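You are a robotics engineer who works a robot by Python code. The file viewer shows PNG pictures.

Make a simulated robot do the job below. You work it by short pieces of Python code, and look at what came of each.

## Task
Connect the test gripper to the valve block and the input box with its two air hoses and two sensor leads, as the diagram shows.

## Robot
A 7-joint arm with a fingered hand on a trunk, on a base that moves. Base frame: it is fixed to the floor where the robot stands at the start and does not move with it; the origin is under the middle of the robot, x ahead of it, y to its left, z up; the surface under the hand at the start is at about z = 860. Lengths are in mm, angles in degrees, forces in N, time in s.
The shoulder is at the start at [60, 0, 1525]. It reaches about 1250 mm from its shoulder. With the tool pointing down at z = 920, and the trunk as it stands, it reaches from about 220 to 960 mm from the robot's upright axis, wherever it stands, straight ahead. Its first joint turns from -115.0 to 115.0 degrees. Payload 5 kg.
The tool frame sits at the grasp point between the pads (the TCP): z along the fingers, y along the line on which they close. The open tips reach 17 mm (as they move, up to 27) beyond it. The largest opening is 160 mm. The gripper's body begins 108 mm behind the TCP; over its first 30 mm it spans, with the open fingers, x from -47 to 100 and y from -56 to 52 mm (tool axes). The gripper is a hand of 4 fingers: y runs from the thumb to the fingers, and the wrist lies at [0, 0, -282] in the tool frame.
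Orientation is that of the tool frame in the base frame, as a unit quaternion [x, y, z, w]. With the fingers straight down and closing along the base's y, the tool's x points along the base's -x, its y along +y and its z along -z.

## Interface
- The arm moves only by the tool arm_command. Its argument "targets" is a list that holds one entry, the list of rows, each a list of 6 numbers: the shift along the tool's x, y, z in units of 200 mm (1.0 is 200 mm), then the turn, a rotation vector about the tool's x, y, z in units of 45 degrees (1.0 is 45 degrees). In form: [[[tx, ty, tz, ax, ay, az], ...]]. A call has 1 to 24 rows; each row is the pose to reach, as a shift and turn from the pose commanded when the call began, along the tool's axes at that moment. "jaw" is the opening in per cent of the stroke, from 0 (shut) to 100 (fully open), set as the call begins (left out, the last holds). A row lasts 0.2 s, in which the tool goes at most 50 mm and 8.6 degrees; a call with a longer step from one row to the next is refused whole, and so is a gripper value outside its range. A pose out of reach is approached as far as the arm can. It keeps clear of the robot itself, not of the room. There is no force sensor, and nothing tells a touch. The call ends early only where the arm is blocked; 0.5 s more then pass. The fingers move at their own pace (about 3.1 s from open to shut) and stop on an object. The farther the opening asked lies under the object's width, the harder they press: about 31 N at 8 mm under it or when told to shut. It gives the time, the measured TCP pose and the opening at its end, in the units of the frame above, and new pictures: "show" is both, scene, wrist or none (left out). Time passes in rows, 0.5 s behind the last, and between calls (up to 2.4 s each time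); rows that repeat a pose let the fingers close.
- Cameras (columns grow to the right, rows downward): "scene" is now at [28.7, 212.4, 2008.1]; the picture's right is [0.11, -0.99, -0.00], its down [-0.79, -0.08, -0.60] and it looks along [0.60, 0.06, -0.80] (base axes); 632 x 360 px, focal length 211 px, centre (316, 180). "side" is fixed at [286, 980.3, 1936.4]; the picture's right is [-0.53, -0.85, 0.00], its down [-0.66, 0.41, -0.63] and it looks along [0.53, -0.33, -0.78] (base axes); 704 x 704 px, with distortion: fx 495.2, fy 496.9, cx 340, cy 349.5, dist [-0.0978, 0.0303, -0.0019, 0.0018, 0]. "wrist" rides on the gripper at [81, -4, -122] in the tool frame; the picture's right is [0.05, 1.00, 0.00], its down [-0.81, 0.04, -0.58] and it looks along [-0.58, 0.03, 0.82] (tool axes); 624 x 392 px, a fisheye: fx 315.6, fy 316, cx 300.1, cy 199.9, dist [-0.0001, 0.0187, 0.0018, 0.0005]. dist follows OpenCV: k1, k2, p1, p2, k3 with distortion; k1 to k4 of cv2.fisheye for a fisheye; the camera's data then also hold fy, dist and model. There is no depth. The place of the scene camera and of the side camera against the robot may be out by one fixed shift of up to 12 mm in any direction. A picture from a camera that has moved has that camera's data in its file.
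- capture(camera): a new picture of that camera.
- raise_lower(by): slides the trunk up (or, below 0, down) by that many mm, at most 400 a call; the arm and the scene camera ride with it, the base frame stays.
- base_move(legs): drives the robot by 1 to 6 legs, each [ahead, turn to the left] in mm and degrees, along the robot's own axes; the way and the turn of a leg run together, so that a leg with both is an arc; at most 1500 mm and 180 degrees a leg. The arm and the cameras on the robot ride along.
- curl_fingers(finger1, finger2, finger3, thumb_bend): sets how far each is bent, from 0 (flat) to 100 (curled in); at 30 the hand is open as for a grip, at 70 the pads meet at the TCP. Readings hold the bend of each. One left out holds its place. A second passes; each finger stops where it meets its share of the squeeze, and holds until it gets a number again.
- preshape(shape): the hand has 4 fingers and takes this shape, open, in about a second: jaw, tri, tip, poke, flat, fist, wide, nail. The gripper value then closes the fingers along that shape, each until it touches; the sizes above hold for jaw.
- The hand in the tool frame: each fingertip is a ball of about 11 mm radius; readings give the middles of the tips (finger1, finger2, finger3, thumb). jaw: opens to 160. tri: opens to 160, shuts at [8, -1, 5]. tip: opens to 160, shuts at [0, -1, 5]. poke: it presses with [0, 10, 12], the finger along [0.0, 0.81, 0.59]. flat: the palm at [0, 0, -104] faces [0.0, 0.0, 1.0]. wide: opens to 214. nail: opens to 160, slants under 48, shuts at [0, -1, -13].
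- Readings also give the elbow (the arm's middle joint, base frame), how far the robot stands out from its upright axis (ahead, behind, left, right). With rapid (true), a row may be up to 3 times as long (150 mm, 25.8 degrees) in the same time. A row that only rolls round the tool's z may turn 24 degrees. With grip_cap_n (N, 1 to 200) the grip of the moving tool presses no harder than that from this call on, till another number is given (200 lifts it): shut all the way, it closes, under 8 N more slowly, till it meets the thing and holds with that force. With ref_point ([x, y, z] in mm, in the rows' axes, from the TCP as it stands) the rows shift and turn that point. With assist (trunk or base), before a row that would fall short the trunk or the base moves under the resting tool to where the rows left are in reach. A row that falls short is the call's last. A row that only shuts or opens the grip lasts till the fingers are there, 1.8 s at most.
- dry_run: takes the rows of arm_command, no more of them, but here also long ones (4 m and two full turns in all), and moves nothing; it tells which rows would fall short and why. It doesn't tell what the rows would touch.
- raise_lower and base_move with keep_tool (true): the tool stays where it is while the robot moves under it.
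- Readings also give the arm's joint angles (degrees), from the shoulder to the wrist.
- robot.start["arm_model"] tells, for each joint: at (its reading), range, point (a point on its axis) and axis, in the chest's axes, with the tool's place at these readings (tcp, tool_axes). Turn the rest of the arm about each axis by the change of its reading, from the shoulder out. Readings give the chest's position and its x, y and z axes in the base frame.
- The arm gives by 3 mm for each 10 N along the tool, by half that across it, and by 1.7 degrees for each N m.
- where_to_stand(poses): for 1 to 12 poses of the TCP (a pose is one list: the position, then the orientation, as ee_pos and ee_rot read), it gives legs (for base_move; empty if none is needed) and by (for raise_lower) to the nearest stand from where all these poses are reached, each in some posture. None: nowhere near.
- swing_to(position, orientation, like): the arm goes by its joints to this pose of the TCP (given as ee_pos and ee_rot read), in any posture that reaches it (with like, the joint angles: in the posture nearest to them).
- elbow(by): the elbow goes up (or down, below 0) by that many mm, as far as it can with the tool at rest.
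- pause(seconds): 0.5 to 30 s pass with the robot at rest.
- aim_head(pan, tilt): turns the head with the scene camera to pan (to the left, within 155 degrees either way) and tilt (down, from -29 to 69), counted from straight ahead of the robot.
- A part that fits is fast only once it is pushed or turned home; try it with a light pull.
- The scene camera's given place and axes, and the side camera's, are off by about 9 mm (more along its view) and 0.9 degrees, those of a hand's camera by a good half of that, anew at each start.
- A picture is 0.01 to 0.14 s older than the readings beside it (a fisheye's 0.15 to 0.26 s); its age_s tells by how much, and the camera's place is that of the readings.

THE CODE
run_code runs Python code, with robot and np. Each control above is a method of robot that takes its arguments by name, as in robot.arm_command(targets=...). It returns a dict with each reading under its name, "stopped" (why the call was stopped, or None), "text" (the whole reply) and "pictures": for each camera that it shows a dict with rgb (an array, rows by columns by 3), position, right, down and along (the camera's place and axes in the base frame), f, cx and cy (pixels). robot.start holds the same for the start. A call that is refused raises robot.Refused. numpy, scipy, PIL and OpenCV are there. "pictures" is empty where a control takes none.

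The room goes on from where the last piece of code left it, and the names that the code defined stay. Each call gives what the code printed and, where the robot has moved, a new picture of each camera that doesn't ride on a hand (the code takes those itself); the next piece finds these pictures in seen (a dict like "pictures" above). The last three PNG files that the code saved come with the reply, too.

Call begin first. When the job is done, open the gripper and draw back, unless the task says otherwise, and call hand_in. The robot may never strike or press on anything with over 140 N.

Request:
begin()

```text
The code runs in /workdir/runs/start0.
time: 0.0
ee_pos: [678.3, -352.2, 1228.1]
ee_rot: [0.0, 1.0, -0.001, 0.0]
width: 159.8
shape: jaw
bend: [30.0, 30.0, 30.0, 30.0]
fingertips: [[29.4, 89.9, 7.1], [0.4, 89.5, 7.5], [-30.5, 90.4, 7.7], [-0.1, -92.0, 4.5]]
joint angles: [29.5, 45.9, -0.3, 95.1, 0.4, 39.0, -120.1]
elbow: [397.4, -192.3, 1838.6]
trunk travel left (down, up): [-880.0, 110.0]
robot x, y, heading: [-0.6, -2.3, -0.1]
stands out: [747.0, 310.0, 350.0, 461.0]
chest position: [0.3, -0.7, 1524.3]
chest axes: [[1.0, 0.0, -0.0001], [0.0, 1.0, 0.0001], [0.0001, -0.0001, 1.0]]
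head pan, tilt: [6.1, 53.0]
at 0 s; pictures: scene, side
```

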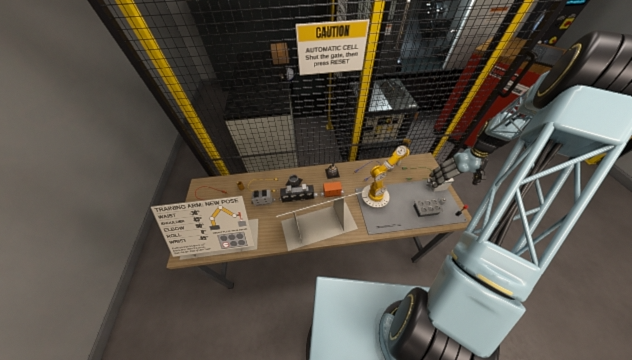

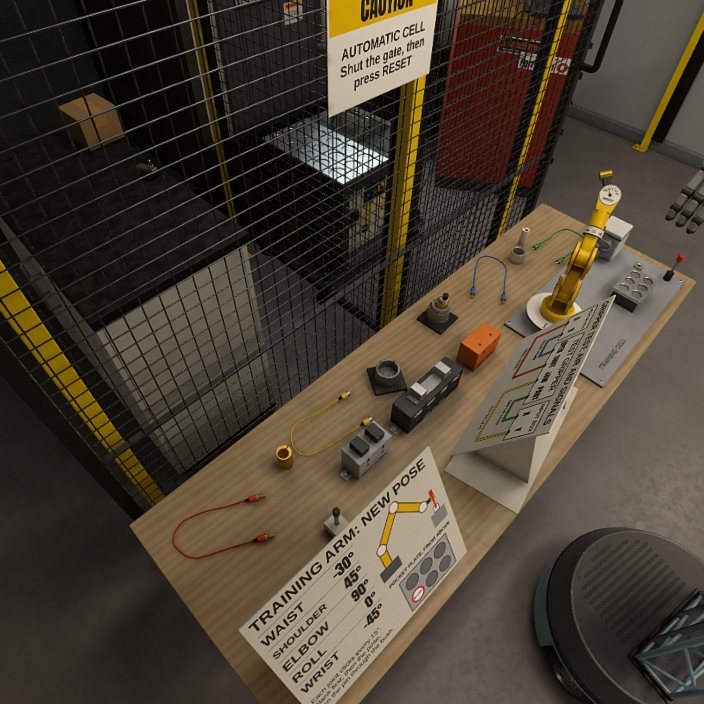

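```python
import json
from PIL import Image
s=robot.start
for k,v in s.items():
    if k not in('pictures',): print(k, v)
for k,p in s['pictures'].items():
    print(k,{a:(b if a!='rgb' else b.shape) for a,b in p.items()})
im=Image.fromarray(s['pictures']['side']['rgb']); im.crop((330,230,650,520)).resize((1280,1160),Image.LANCZOS).save('a.png')
im=Image.fromarray(s['pictures']['scene']['rgb']); im.crop((140,130,490,280)).resize((1400,600),Image.LANCZOS).save('b.png')
```

```text
stopped None
text time: 0.0
ee_pos: [678.3, -352.2, 1228.1]
ee_rot: [0.0, 1.0, -0.001, 0.0]
width: 159.8
shape: jaw
bend: [30.0, 30.0, 30.0, 30.0]
fingertips: [[29.4, 89.9, 7.1], [0.4, 89.5, 7.5], [-30.5, 90.4, 7.7], [-0.1, -92.0, 4.5]]
joint angles: [29.5, 45.9, -0.3, 95.1, 0.4, 39.0, -120.1]
elbow: [397.4, -192.3, 1838.6]
trunk travel left (down, up): [-880.0, 110.0]
robot x, y, heading: [-0.6, -2.3, -0.1]
stands out: [747.0, 310.0, 350.0, 461.0]
chest position: [0.3, -0.7, 1524.3]
chest axes: [[1.0, 0.0, -0.0001], [0.0, 1.0, 0.0001], [0.0001, -0.0001, 1.0]]
head pan, tilt: [6.1, 53.0]
time 0.0
ee_pos [678.3, -352.2, 1228.1]
ee_rot [0.0, 1.0, -0.001, 0.0]
width 159.8
shape jaw
bend [30.0, 30.0, 30.0, 30.0]
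fingertips [[29.4, 89.9, 7.1], [0.4, 89.5, 7.5], [-30.5, 90.4, 7.7], [-0.1, -92.0, 4.5]]
joint angles [29.5, 45.9, -0.3, 95.1, 0.4, 39.0, -120.1]
elbow [397.4, -192.3, 1838.6]
trunk travel left (down, up) [-880.0, 110.0]
robot x, y, heading [-0.6, -2.3, -0.1]
stands out [747.0, 310.0, 350.0, 461.0]
chest position [0.3, -0.7, 1524.3]
chest axes [[1.0, 0.0, -0.0001], [0.0, 1.0, 0.0001], [0.0001, -0.0001, 1.0]]
head pan, tilt [6.1, 53.0]
arm_model {'at': [29.55, 45.9, -0.3, 95.11, 0.43, 38.96, -120.08], 'range': [[-112.0, 112.0], [-18.0, 155.0], [-147.0, 147.0], [2.0, 147.0], [-164.0, 164.0], [-115.0, 115.0], [-172.0, 172.0]], 'point': [[59.9, 0.1, -99.9], [59.9, 0.1, 0.1], [153.4, -52.9, 104.3], [397.7, -191.7, 316.5], [507.3, -254.7, 229.1], [678.0, -353.4, -14.4], [678.1, -353.3, -84.4]], 'axis': [[0.0001, -0.0001, -1.0], [0.4931, 0.87, 0.0], [0.6247, -0.3541, 0.696], [0.4963, 0.8681, -0.0038], [0.5449, -0.3149, -0.7771], [0.5014, 0.8652, 0.0009], [0.001, 0.0005, -1.0]], 'slides': [False, False, False, False, False, False, False], 'tcp': [678.3, -353.2, -296.1], 'tool_axes': [[-1.0, 0.0002, -0.001], [0.0002, 1.0, 0.0005], [0.001, 0.0005, -1.0]]}
scene {'position': array([  28.7,  212.4, 2008.1]), 'right': array([ 1.056e-01, -9.944e-01, -1.000e-04]), 'down': array([-0.7945, -0.0843, -0.6014]), 'along': array([ 0.598 ,  0.0635, -0.799 ]), 'f': 211.1, 'cx': 316.0, 'cy': 180.0, 'age_s': 0.127, 'rgb': (360, 632, 3)}
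wrist {'position': array([ 597.6, -357.5, 1350. ]), 'right': array([-0.0515,  0.9987,  0.0017]), 'down': array([0.8147, 0.041 , 0.5785]), 'along': array([ 0.5776,  0.0311, -0.8157]), 'f': 315.6, 'cx': 300.1, 'cy': 199.9, 'fy': 316.0, 'dist': array([-0.0001,  0.0187,  0.0018,  0.0005]), 'model': 'fisheye', 'age_s': 0.222, 'rgb': (392, 624, 3)}
side {'position': array([ 286. ,  980.3, 1936.4]), 'right': array([-0.5256, -0.8507,  0.    ]), 'down': array([-0.6638,  0.4101, -0.6254]), 'along': array([ 0.532 , -0.3287, -0.7803]), 'f': 495.2, 'cx': 340.0, 'cy': 349.5, 'fy': 496.9, 'dist': array([-0.0978,  0.0303, -0.0019,  0.0018,  0.    ]), 'model': 'radial', 'age_s': 0.095, 'rgb': (704, 704, 3)}
at 0 s; pictures: a.png, b.png
```

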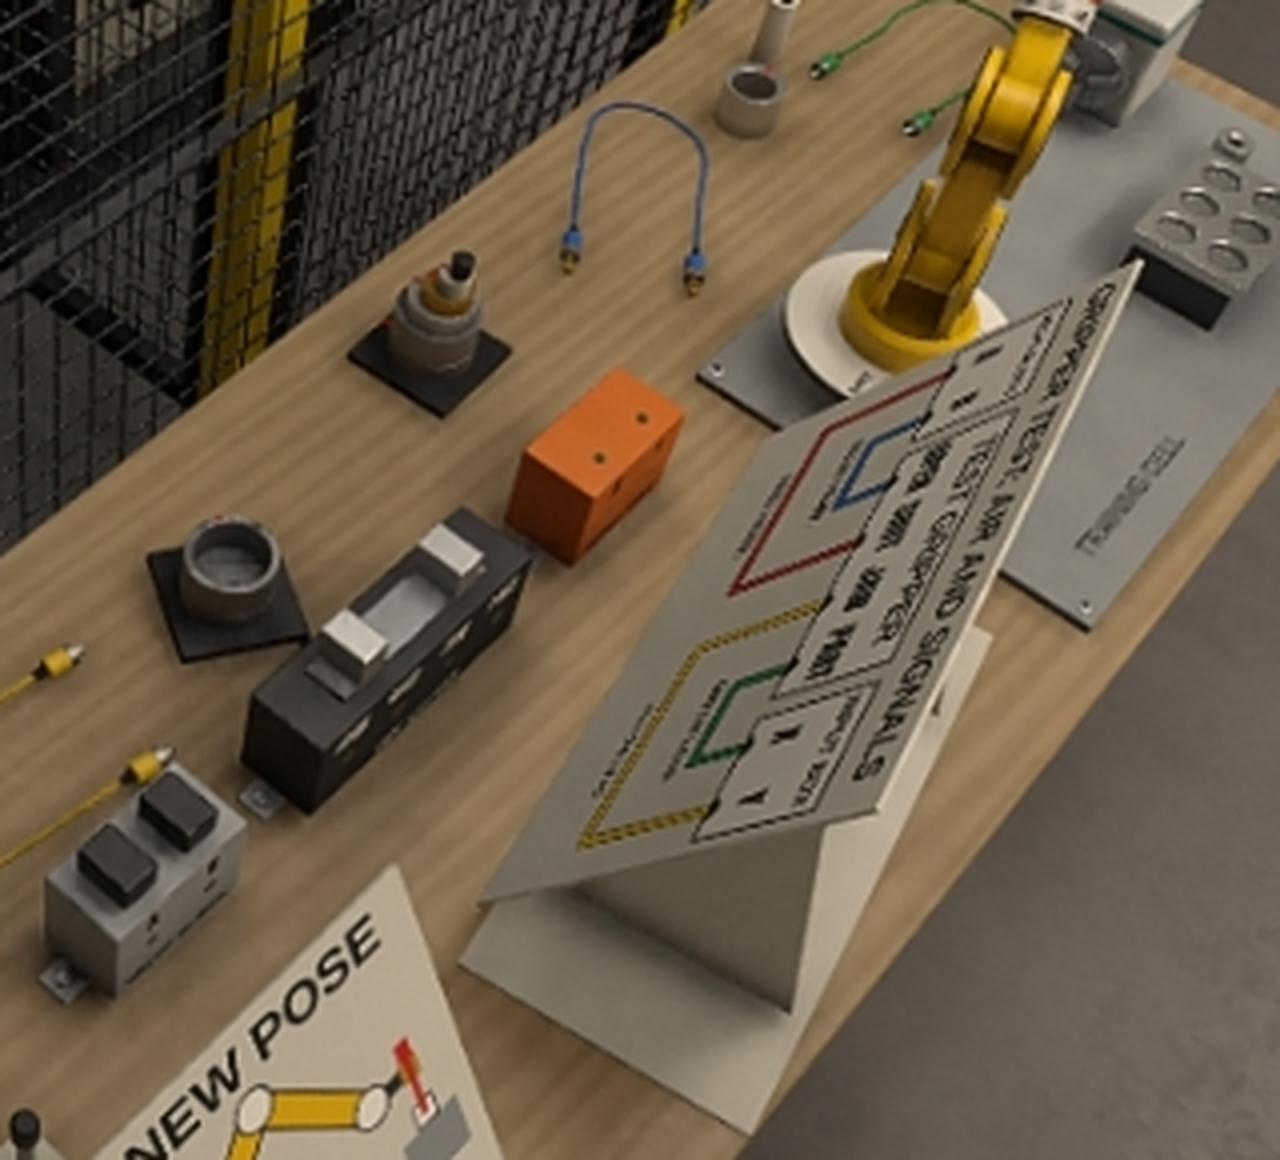

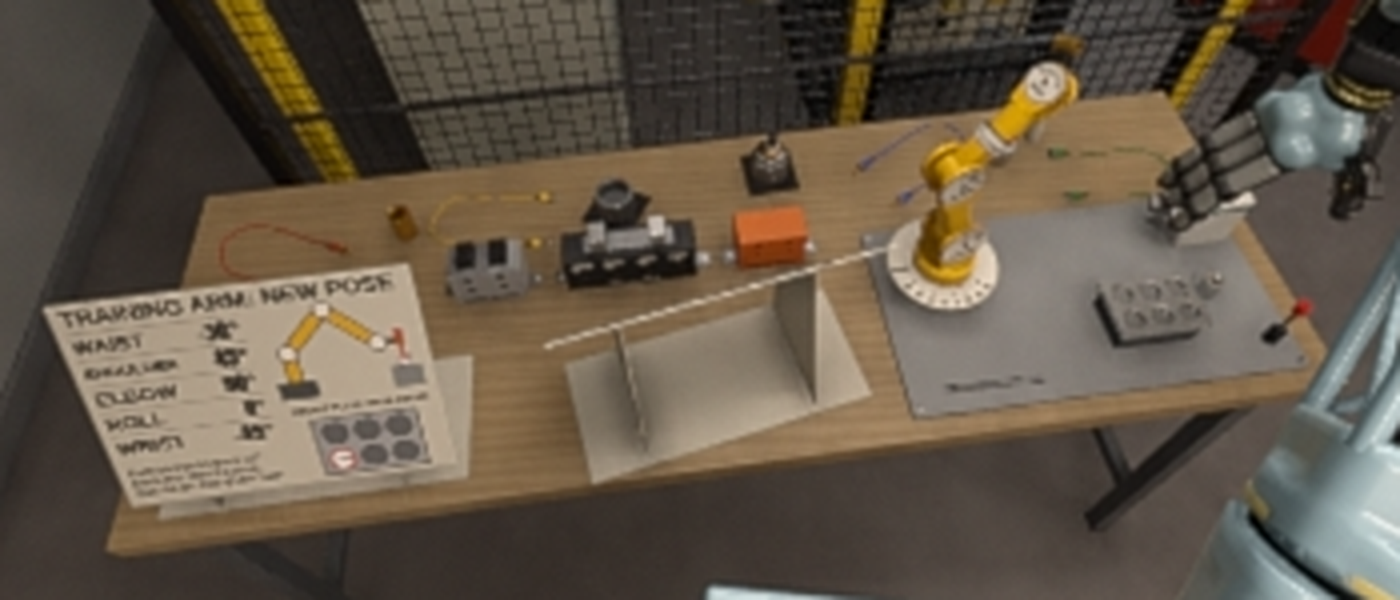

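```python
import cv2
from scipy.spatial.transform import Rotation as Rot
np.set_printoptions(precision=1,suppress=True,linewidth=160)
def camR(p): return np.array([p['right'],p['down'],p['along']]).T
def ray(p,uv):
    uv=np.array(uv,float).reshape(-1,1,2)
    K=np.array([[p['f'],0,p['cx']],[0,p.get('fy',p['f']),p['cy']],[0,0,1]])
    m=p.get('model')
    if m=='fisheye': n=cv2.fisheye.undistortPoints(uv,K,np.array(p['dist'],float))
    elif m=='radial': n=cv2.undistortPoints(uv,K,np.array(p['dist'],float))
    else: n=cv2.undistortPoints(uv,K,None)
    n=n.reshape(-1,2); d=np.c_[n,np.ones(len(n))]@camR(p).T
    d/=np.linalg.norm(d,axis=1)[:,None]
    return d[0] if len(d)==1 else d
def onz(p,uv,z=860):
    d=ray(p,uv); o=np.array(p['position'])
    if d.ndim==1: return o+d*(z-o[2])/d[2]
    return o+d*((z-o[2])/d[:,2])[:,None]
def proj(p,X):
    X=np.array(X,float).reshape(-1,3)
    c=(X-p['position'])@camR(p)
    K=np.array([[p['f'],0,p['cx']],[0,p.get('fy',p['f']),p['cy']],[0,0,1]])
    m=p.get('model')
    if m=='fisheye':
        r=np.hypot(c[:,0],c[:,1]); th=np.arctan2(r,c[:,2]); k=p['dist']
        td=th*(1+k[0]*th**2+k[1]*th**4+k[2]*th**6+k[3]*th**8)
        u=np.c_[K[0,0]*td*c[:,0]/np.maximum(r,1e-9)+K[0,2],K[1,1]*td*c[:,1]/np.maximum(r,1e-9)+K[1,2]]
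    else:
        u=cv2.projectPoints(c.reshape(-1,1,3),np.zeros(3),np.zeros(3),K,np.array(p['dist'],float) if m=='radial' else None)[0].reshape(-1,2)
    return u[0] if len(u)==1 else u
def tri(obs):
    A=np.zeros((3,3));b=np.zeros(3)
    for p,uv in obs:
        d=ray(p,uv);M=np.eye(3)-np.outer(d,d);A+=M;b+=M@p['position']
    X=np.linalg.solve(A,b)
    return X,[np.round(proj(p,X)-uv,1) for p,uv in obs]
def crop(p,box,sc,name,grid=0):
    rgb=p['rgb'] if isinstance(p,dict) else p
    im=Image.fromarray(rgb).crop(box).resize((int((box[2]-box[0])*sc),int((box[3]-box[1])*sc)),Image.BICUBIC)
    if grid:
        from PIL import ImageDraw
        d=ImageDraw.Draw(im)
        for x in range((box[0]//grid+1)*grid,box[2],grid):
            X=(x+.5-box[0])*sc; d.line([(X,0),(X,8)],fill=(0,255,255)); d.text((X+2,8),str(x),fill=(0,255,255))
        for y in range((box[1]//grid+1)*grid,box[3],grid):
            Y=(y+.5-box[1])*sc; d.line([(0,Y),(8,Y)],fill=(0,255,255)); d.text((10,Y-4),str(y),fill=(0,255,255))
    if name: im.save(name)
    return im
S0=s['pictures']['side']; C0=s['pictures']['scene']; W0=s['pictures']['wrist']
def sa(x,y): return (330+x/4-.5,230+y/4-.5)
def sb(x,y): return (140+x/4-.5,130+y/4-.5)
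for n,a,b in [('sign top L',sa(878,812),sb(547,347)),('sign top R',sa(1142,260),sb(885,250)),('signbase near L',sa(750,1135),sb(592,482)),('orange top near L',sa(592,497),sb(737,240)),('orange top far R',sa(620,370),sb(802,207)),('plate corner',sa(1088,630),sb(917,416)),('table far L',(130,525),sb(207,197)),('table far R',(542,204),sb(1165,92)),('table near R',(696,281),sb(1325,355)),('other sign top R',(428,447),sb(408,264)),('other sign top L',(239,629),sb(45,305)),('arm top',(605,174),sb(1067,45))]:
    print(n,tri([(S0,a),(C0,b)]))
for n,a in [('red1',(256,497)),('red2',(264,538)),('yel1',(345,396)),('yel2',(367,421)),('blue1',(472,292)),('blue2',(503,298)),('green1',(536,247)),('green2',(559,261)),('ybush',(285,463)),('gray nearL',sa(115,995)),('black nearL',sa(310,812)),('orange nearL',sa(572,567)),('signbase far L',sa(460,965))]:
    print(n,onz(S0,a,865))
Image.fromarray(W0['rgb']).resize((1248,784)).save('a.png')
```

```text
sign top L (array([ 450.6,  434.5, 1157.2]), [array([1. , 2.7]), array([ 0.4, -1. ])])
sign top R (array([ 611.9,   58.3, 1172. ]), [array([0.6, 2.2]), array([ 0.3, -1. ])])
signbase near L (array([414.5, 414.7, 814.6]), [array([0.5, 1.3]), array([ 0.2, -0.5])])
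orange top near L (array([782.9, 243.3, 907.4]), [array([-0., -0.]), array([0., 0.])])
orange top far R (array([863.3, 143.5, 899.9]), [array([-0.1, -0.3]), array([-0. ,  0.2])])
plate corner (array([554.4, -44.6, 816.6]), [array([-0.4, -1.3]), array([-0.2,  0.6])])
table far L (array([ 858.4, 1199.8,  804.2]), [array([0.9, 4.4]), array([ 0.6, -1.3])])
table far R (array([1262.9, -548.1,  820.1]), [array([-0.3, -3. ]), array([-0.5,  1.5])])
table near R (array([ 664. , -617.7,  878.6]), [array([-1.2, -7. ]), array([-1.5,  3.7])])
other sign top R (array([ 550.3,  631.3, 1142.4]), [array([0.8, 2.8]), array([ 0.4, -1. ])])
other sign top L (array([ 457.4, 1046.8, 1132.1]), [array([1.1, 6. ]), array([ 1.2, -1.5])])
arm top (array([ 865.2, -153.8, 1278.2]), [array([-0.1, -0.9]), array([-0.1,  0.5])])
red1 [753.5 915.2 865. ]
red2 [660.9 941.7 865. ]
yel1 [879.2 598.6 865. ]
yel2 [787.5 591.4 865. ]
blue1 [995.1  64.8 865. ]
blue2 [925.4   0.1 865. ]
green1 [1044.4 -268.1  865. ]
green2 [ 953.4 -282.4  865. ]
ybush [793.7 819.2 865. ]
gray nearL [671.1 693.  865. ]
black nearL [708.5 526.  865. ]
orange nearL [765.  264.8 865. ]
signbase far L [579.8 511.8 865. ]
at 0 s; pictures: a.png
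```

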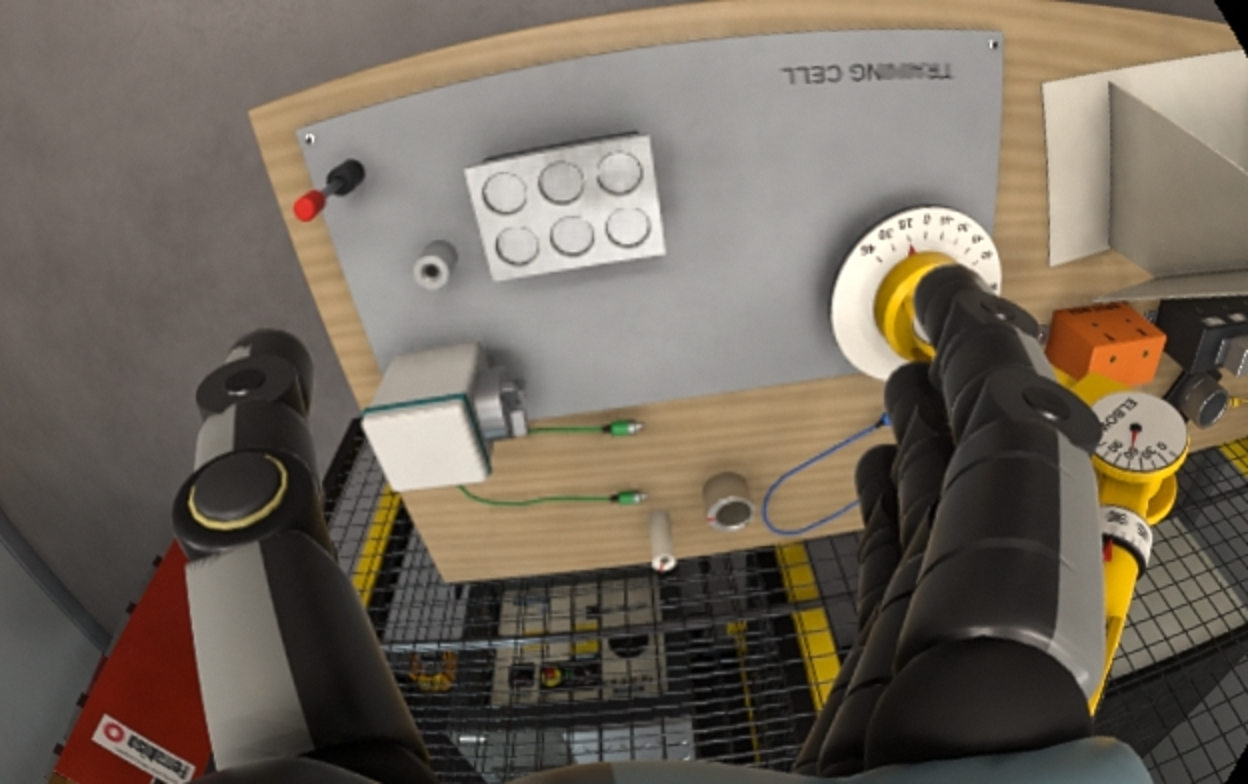

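```python
import time
ST={'r':robot.start}
def upd(r):
    ST['r']=r
    if r.get('stopped'): print('STOPPED:',r['stopped'])
    return r
def pose():
    r=ST['r']; return np.array(r['ee_pos'],float),Rot.from_quat(r['ee_rot']).as_matrix()
RD=np.diag([-1.,1,-1])
def Rz(a): return Rot.from_euler('z',a,degrees=True).as_matrix()
def Ry(a): return Rot.from_euler('y',a,degrees=True).as_matrix()
def Rx(a): return Rot.from_euler('x',a,degrees=True).as_matrix()
def ori(yaw=0,pitch=0,roll=0):
    # yaw: heading of -tool x ; pitch>0: fingers lean to point ahead (hand behind)
    return Rz(yaw)@Ry(-pitch)@Rx(roll)@RD
def mkrows(P,R,step=40,astep=7,p0=None,R0=None):
    if p0 is None: p0,R0=pose()
    if R is None: R=R0
    d=R0.T@(np.array(P,float)-p0); rv=Rot.from_matrix(R0.T@R).as_rotvec(degrees=True)
    n=int(max(1,np.ceil(np.linalg.norm(d)/step),np.ceil(np.linalg.norm(rv)/astep)))
    return [list(np.r_[d*i/n/200,rv*i/n/45]) for i in range(1,n+1)]
def go(P,R=None,step=40,astep=7,jaw=None,show=None,hold=0,**kw):
    if R is None: R=pose()[1]
    while True:
        rows=mkrows(P,R,step,astep); last=len(rows)+hold<=24
        rows=(rows+[rows[-1]]*hold)[:24]
        a=dict(targets=[[[float(x) for x in q] for q in rows]],**kw)
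        if jaw is not None: a['jaw']=jaw
        if show and last: a['show']=show
        r=upd(robot.arm_command(**a))
        if last or r.get('stopped'): break
    p,Rm=pose()
    e=np.linalg.norm(p-P)
    if e>3: print('go: off by',p-P)
    return r
def dry(P,R):
    rows=mkrows(P,R,100,20)[:24]
    return robot.dry_run(targets=[[[float(x) for x in q] for q in rows]])['text']
PICS={}
def cap(name,cam='wrist'):
    r=robot.capture(camera=cam); p=r['pictures'][cam]
    if 'ee_pos' in r: ST['r']=r
    p['tp'],p['tR']=pose(); PICS[name]=p; return p
def save(p,name,sc=2): Image.fromarray(p['rgb']).resize((int(p['rgb'].shape[1]*sc),int(p['rgb'].shape[0]*sc)),Image.BICUBIC).save(name)
def info():
    r=ST['r']; print('pos',r['ee_pos'],'rot',r['ee_rot'],'w',r['width'],'J',r['joint angles'],'elbow',r['elbow'],'base',r['robot x, y, heading'],'chest',r['chest position'])
r=go([600,-352,1400],RD); info()
print(dry([720,380,1400],ori(13)))
r=robot.capture(camera='wrist'); print(r.keys())
```

```text
pos [600.4, -353.1, 1397.7] rot [0.0, 1.0, 0.0, 0.0] w 159.8 J [33.8, 27.3, 0.8, 103.4, -0.4, 49.3, -122.8] elbow [282.6, -148.6, 1951.6] base [-0.6, -2.3, -0.1] chest [0.7, -1.0, 1524.3]
every row is in reach
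fingertips at the last pose, as now bent (base frame): [[670.0, 461.0, 1399.0], [699.0, 467.0, 1399.0], [729.0, 474.0, 1399.0], [740.0, 290.0, 1400.0]]
dict_keys(['stopped', 'text', 'taken', 'pictures'])
at 2 s; pictures: scene, side
```

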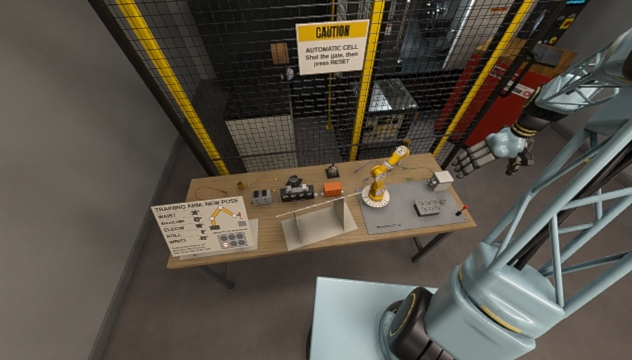

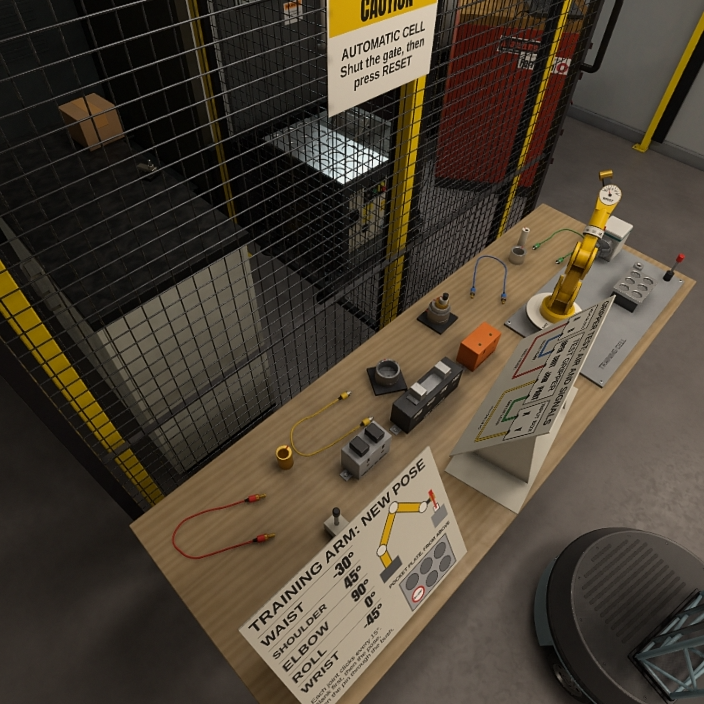

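```python
go([640,50,1400],ori(13)); p=cap('w1'); save(p,'a.png'); info()
go([700,380,1380],ori(13)); p=cap('w2'); save(p,'b.png'); info()
```

```text
pos [640.6, 49.3, 1401.9] rot [-0.115, 0.993, 0.003, 0.0] w 159.8 J [3.8, 21.4, 10.3, 112.9, -4.7, 46.0, -94.0] elbow [281.7, -7.9, 1974.3] base [-0.6, -2.3, -0.1] chest [0.9, 0.9, 1523.9]
pos [699.7, 379.3, 1378.7] rot [-0.113, 0.994, -0.002, 0.001] w 159.8 J [-23.0, 38.6, 11.5, 87.0, -8.8, 55.2, -65.9] elbow [371.4, 144.5, 1887.4] base [-0.6, -2.3, -0.1] chest [1.1, 0.9, 1524.2]
at 8 s; pictures: scene, side, a.png, b.png
```

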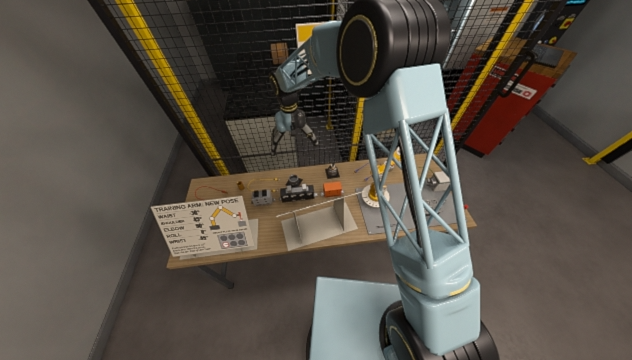

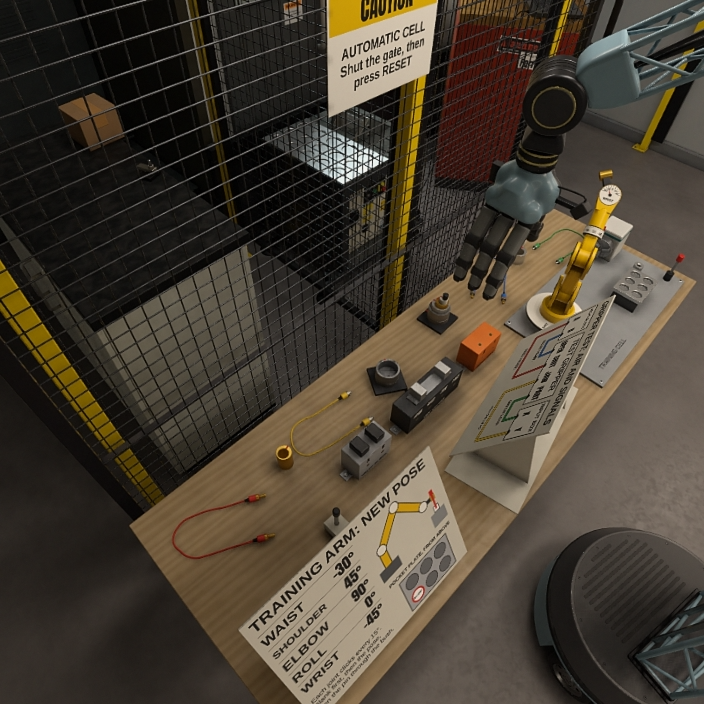

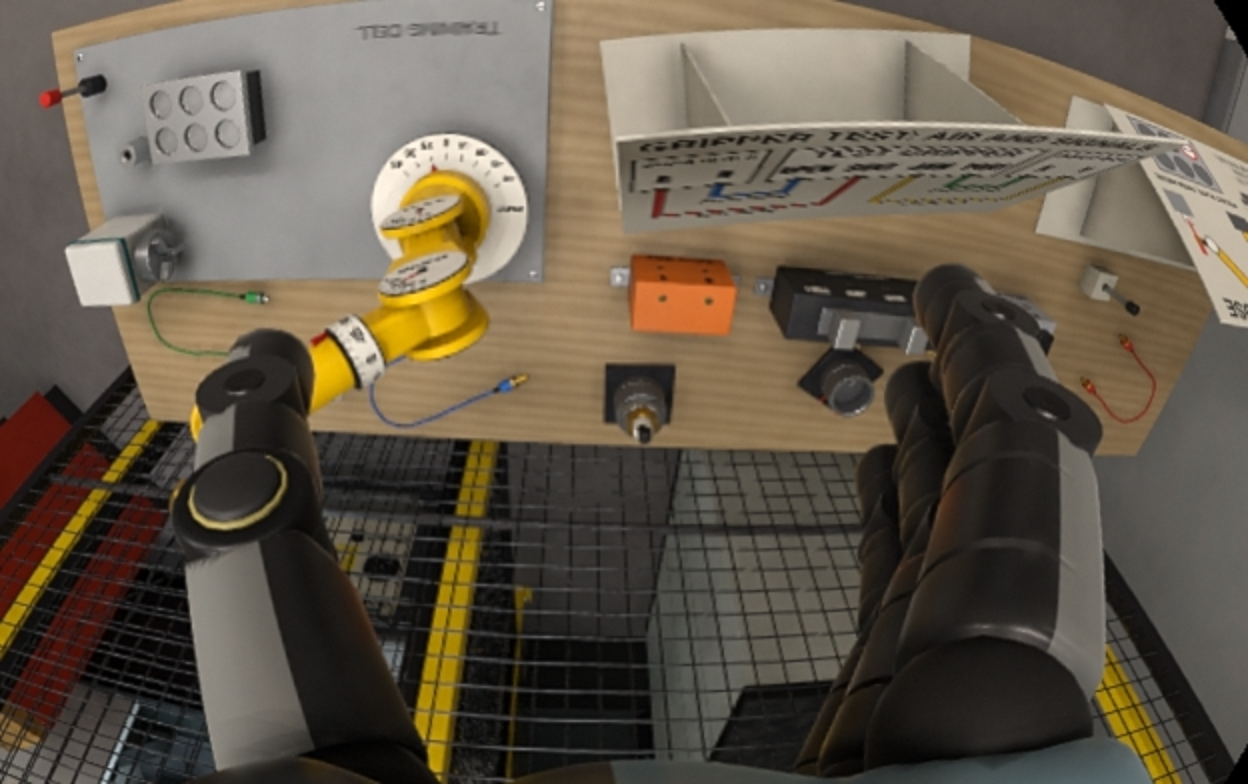

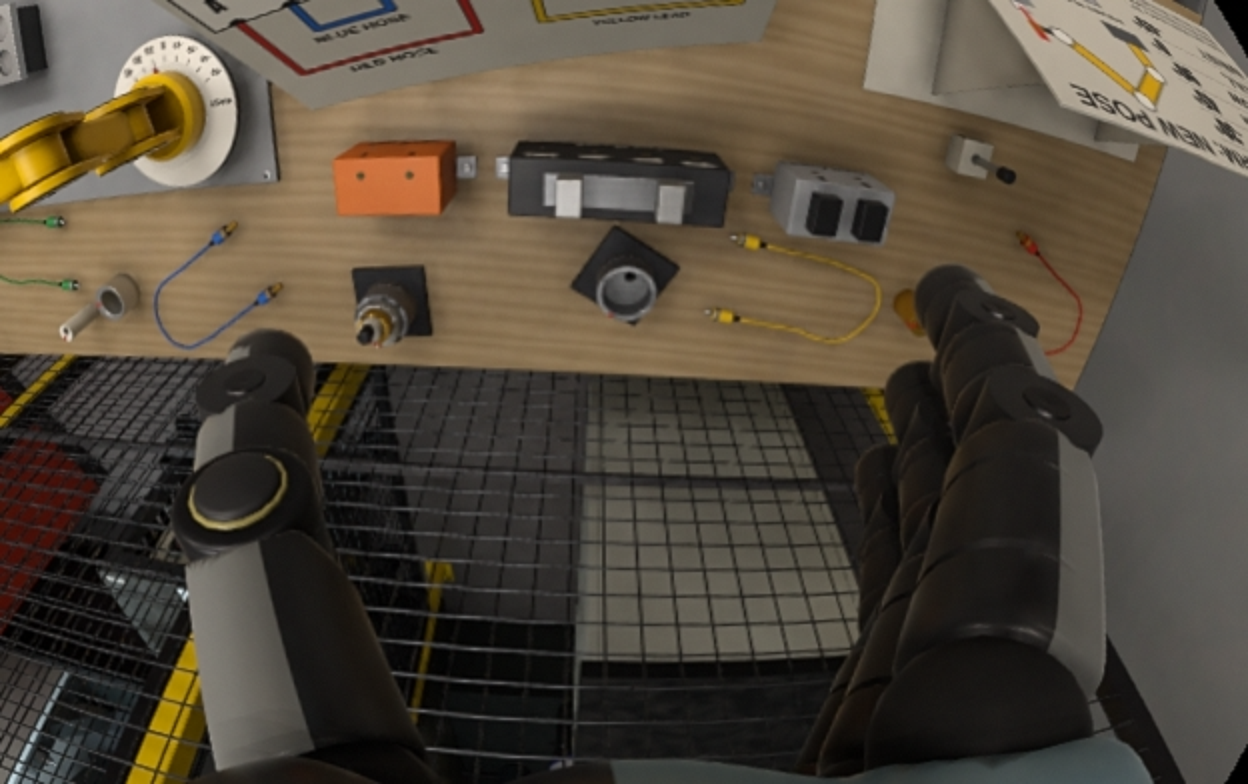

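```python
def h(x,y): return (x/2-.25,y/2-.25)
w1,w2=PICS['w1'],PICS['w2']
pts=[('plate screw far L',h(534,274),h(267,176),sa(716,370)),
('orange led R',h(662,298),h(360,175),sa(641,418)),
('orange led L',h(709,301),h(409,175),sa(599,458)),
('sign bot R',h(624,235),h(315,109),sa(775,435)),
('blue tip',h(526,376),h(283,285),sa(568,272)),
('red plug near',h(1126,342),h(1028,245),(263,538)),
('lever ball',h(1133,308),h(1006,175),(336.5,511.5)),
('sq base',h(605,364),h(352,268),sa(512,351)),
]
for n,a,b,c in pts:
    print(n,tri([(w1,a),(w2,b)]),tri([(w1,a),(w2,b),(S0,c)]))
print('sign bot L',tri([(w2,h(762,40)),(S0,sa(478,905))]))
print('sign top R',tri([(w1,h(617,140)),(S0,sa(1142,260)),(C0,sb(885,250))]))
print('sign top L',tri([(w1,h(1185,143)),(S0,sa(878,812)),(C0,sb(547,347))]))
src=np.float32([sa(1142,260),sa(878,812),sa(478,905),sa(775,435)])
H=cv2.getPerspectiveTransform(src,np.float32([[20,20],[1220,20],[1220,860],[20,860]]))
Image.fromarray(cv2.warpPerspective(S0['rgb'],H,(1240,880),flags=cv2.INTER_CUBIC)).save('a.png')
```

```text
plate screw far L (array([866.8,  39.4, 858.2]), [array([-0.1,  0.4]), array([ 0.1, -0.4])]) (array([864.6,  37.8, 849.5]), [array([-0.2, -2.1]), array([ 1.3, -2.5]), array([-1.9, -3.1])])
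orange led R (array([823.5, 174.3, 927.5]), [array([ 0.2, -0.4]), array([-0.2,  0.4])]) (array([821.6, 174. , 919.3]), [array([-0. , -2.8]), array([ 1.2, -1.7]), array([-1.7, -3. ])])
orange led L (array([812.9, 223.5, 927.8]), [array([ 0. , -0.1]), array([-0. ,  0.1])]) (array([810.5, 223.4, 920.2]), [array([-0.1, -2.6]), array([ 1.2, -2.2]), array([-2. , -3.2])])
sign bot R (array([768.8, 116.3, 920.7]), [array([ 0.4, -0.7]), array([-0.3,  0.8])]) (array([761.5, 114.9, 924.3]), [array([ 0.8, -3.5]), array([-1.3, -2.6]), array([-3.7, -2.8])])
blue tip (array([1009.1,   61.7,  849.7]), [array([ 0.3, -0.6]), array([-0.2,  0.6])]) (array([1004. ,   61.5,  846.6]), [array([ 0.7, -2.9]), array([ 0.3, -1.8]), array([-1.8, -3.4])])
red plug near (array([688.1, 940.8, 844.5]), [array([-0.3,  0.3]), array([ 0.3, -0.4])]) (array([683.3, 944.3, 838.5]), [array([-0.1, -1.6]), array([ 0.8, -2.4]), array([-3.1, -4.2])])
lever ball (array([623.5, 784.7, 940.1]), [array([-0.2,  0.1]), array([ 0.2, -0.2])]) (array([619.1, 791. , 931.4]), [array([-0.1, -2.1]), array([ 1. , -2.1]), array([-3.1, -3.8])])
sq base (array([963.1, 153.2, 853.7]), [array([ 0.1, -0.3]), array([-0.1,  0.3])]) (array([961.4, 153. , 846.1]), [array([ 0.2, -2.4]), array([ 1. , -1.7]), array([-1.5, -3.1])])
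sign bot L (array([598. , 500.7, 907.5]), [array([-0.4, -3.6]), array([-2.6, -1.5])])
sign top R (array([ 619.8,   57. , 1168.4]), [array([ 0.4, -9.4]), array([-2.5,  1. ]), array([ 0.4, -1.9])])
sign top L (array([ 455. ,  439.9, 1164.4]), [array([-1.6, -9.7]), array([-1.6,  0.4]), array([-0.8, -2.8])])
at 8 s; pictures: a.png
```

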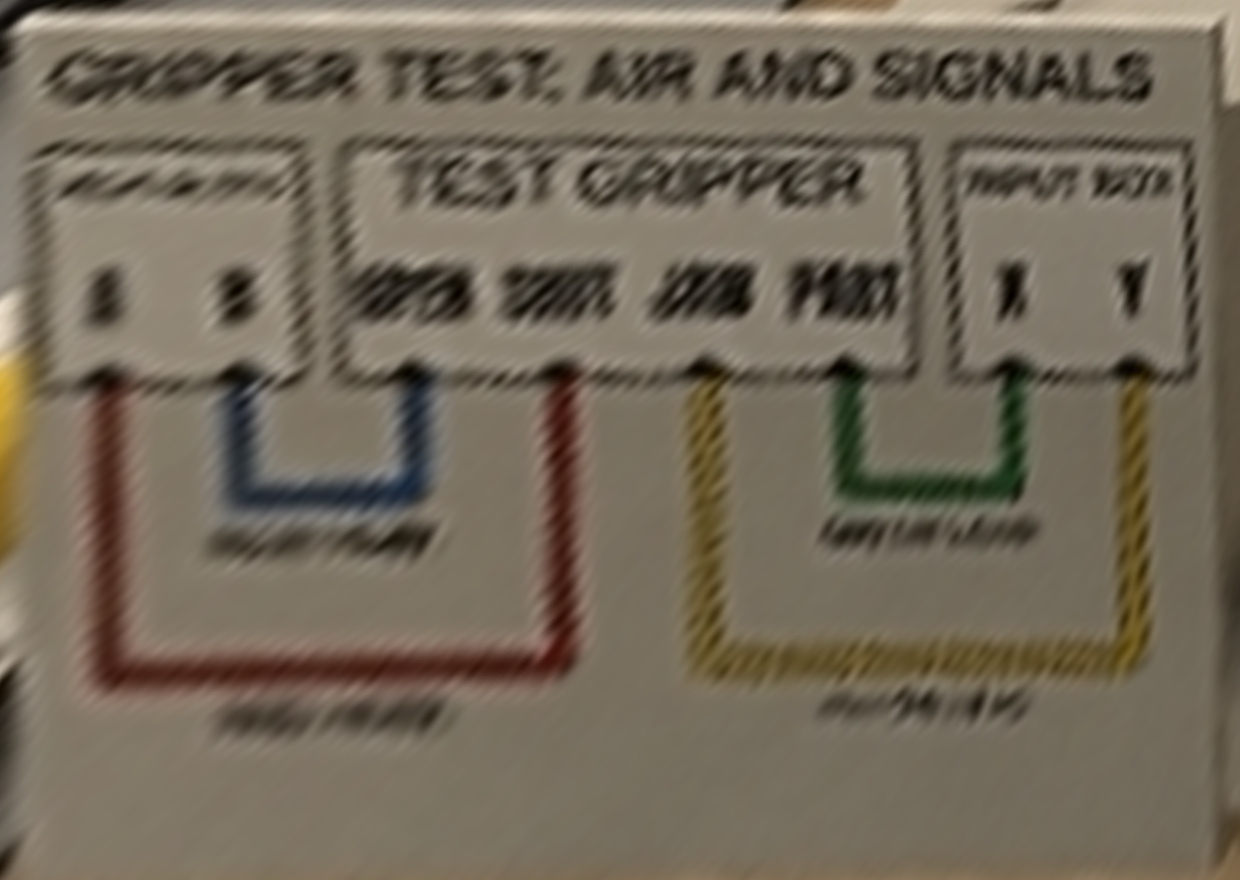

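```python
go([690,420,1200],ori(13)); p=cap('w3'); save(p,'a.png'); info()
go([690,440,1080],ori(13)); p=cap('w4'); save(p,'b.png'); info()
```

```text
pos [691.2, 420.3, 1202.3] rot [-0.113, 0.994, -0.002, 0.001] w 159.8 J [-27.8, 52.2, 9.0, 86.5, -10.8, 42.1, -61.6] elbow [430.7, 200.3, 1796.4] base [-0.6, -2.3, -0.1] chest [-1.3, 0.4, 1524.5]
pos [689.9, 441.2, 1079.7] rot [-0.113, 0.994, 0.002, -0.002] w 159.8 J [-29.6, 63.6, 8.3, 81.2, -12.1, 36.1, -59.7] elbow [460.8, 237.1, 1711.6] base [-0.6, -2.3, -0.1] chest [-1.2, 0.5, 1524.5]
at 12 s; pictures: scene, side, a.png, b.png
```

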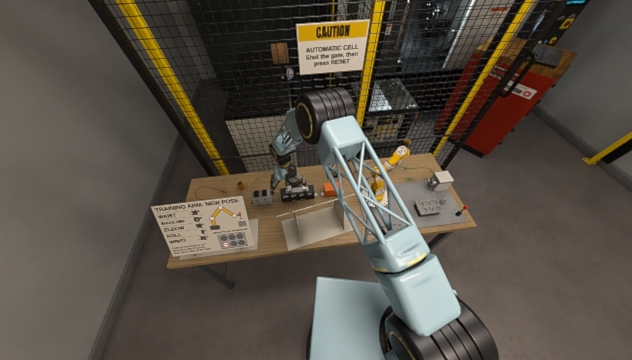

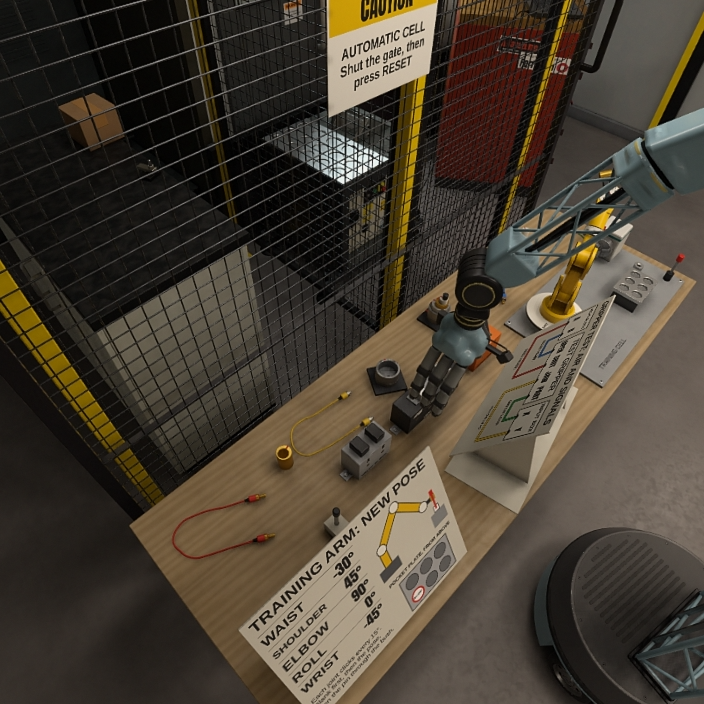

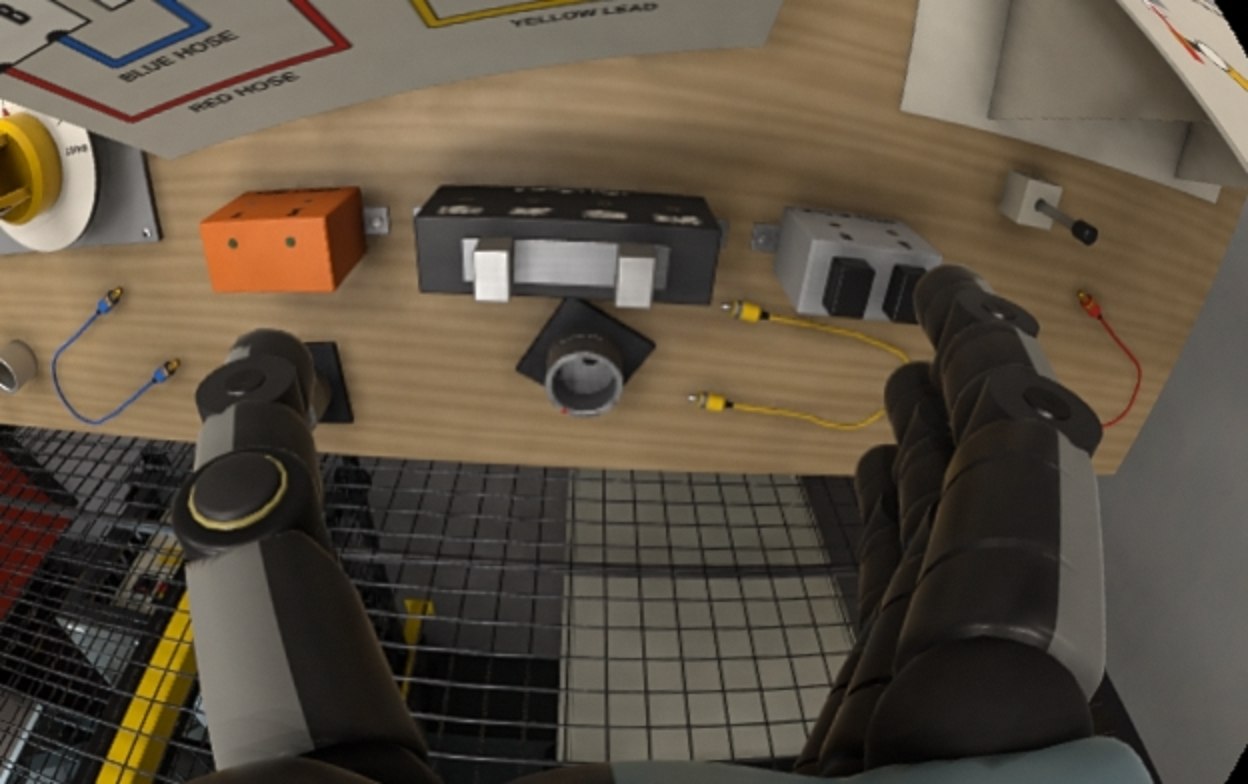

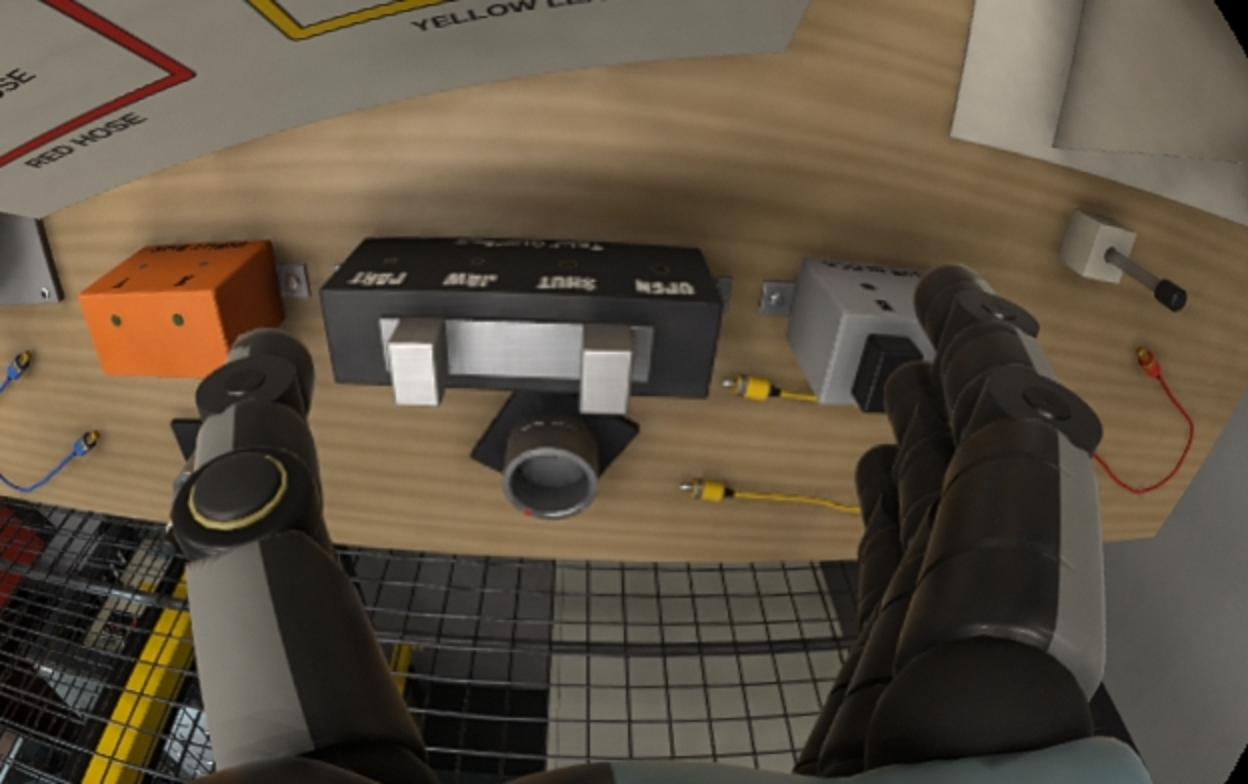

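```python
go([720,440,1150],ori(13))
r=upd(robot.preshape(shape='nail')); print(r['width'],r['fingertips'],r['bend'])
def jaw(j,n=1,**kw):
    return upd(robot.arm_command(targets=[[[0,0,0,0,0,0]]*n],jaw=j,**kw))
ims=[]
for j in (30,20,10,0):
    r=jaw(j,4); print(j,r['width'],r['fingertips'],r['bend'],r['time'])
    p=cap('nail%d'%j); ims.append(p['rgb'])
Image.fromarray(np.vstack([np.hstack(ims[:2]),np.hstack(ims[2:])])).save('a.png')
p=cap('s','side'); crop(p,(350,200,560,400),5,'b.png')
```

```text
159.8 [[29.0, 121.7, -12.1], [-0.8, 90.0, 6.2], [-30.1, 120.8, -12.1], [-0.1, -93.4, 3.7]] [3.0, 30.0, 3.0, 25.0]
30 47.9 [[30.0, 121.9, -12.0], [0.2, 34.2, -11.8], [-29.7, 121.5, -11.9], [-0.4, -37.1, -14.2]] [4.0, 62.0, 4.0, 45.0] 17.0
20 30.3 [[30.4, 125.1, -14.8], [-0.6, 26.5, -12.0], [-29.9, 125.5, -15.4], [0.0, -29.0, -14.5]] [1.0, 67.0, 1.0, 52.0] 18.7
10 16.2 [[30.3, 123.3, -14.7], [-0.4, 19.0, -12.8], [-30.3, 123.9, -14.7], [-0.1, -21.3, -14.2]] [2.0, 71.0, 2.0, 56.0] 20.5
0 0.2 [[30.3, 109.5, -4.5], [0.8, 5.8, -12.4], [-29.8, 110.2, -4.9], [-0.3, -12.0, -14.5]] [14.0, 76.0, 14.0, 86.0] 22.4
at 22 s; pictures: scene, side, a.png, b.png
```

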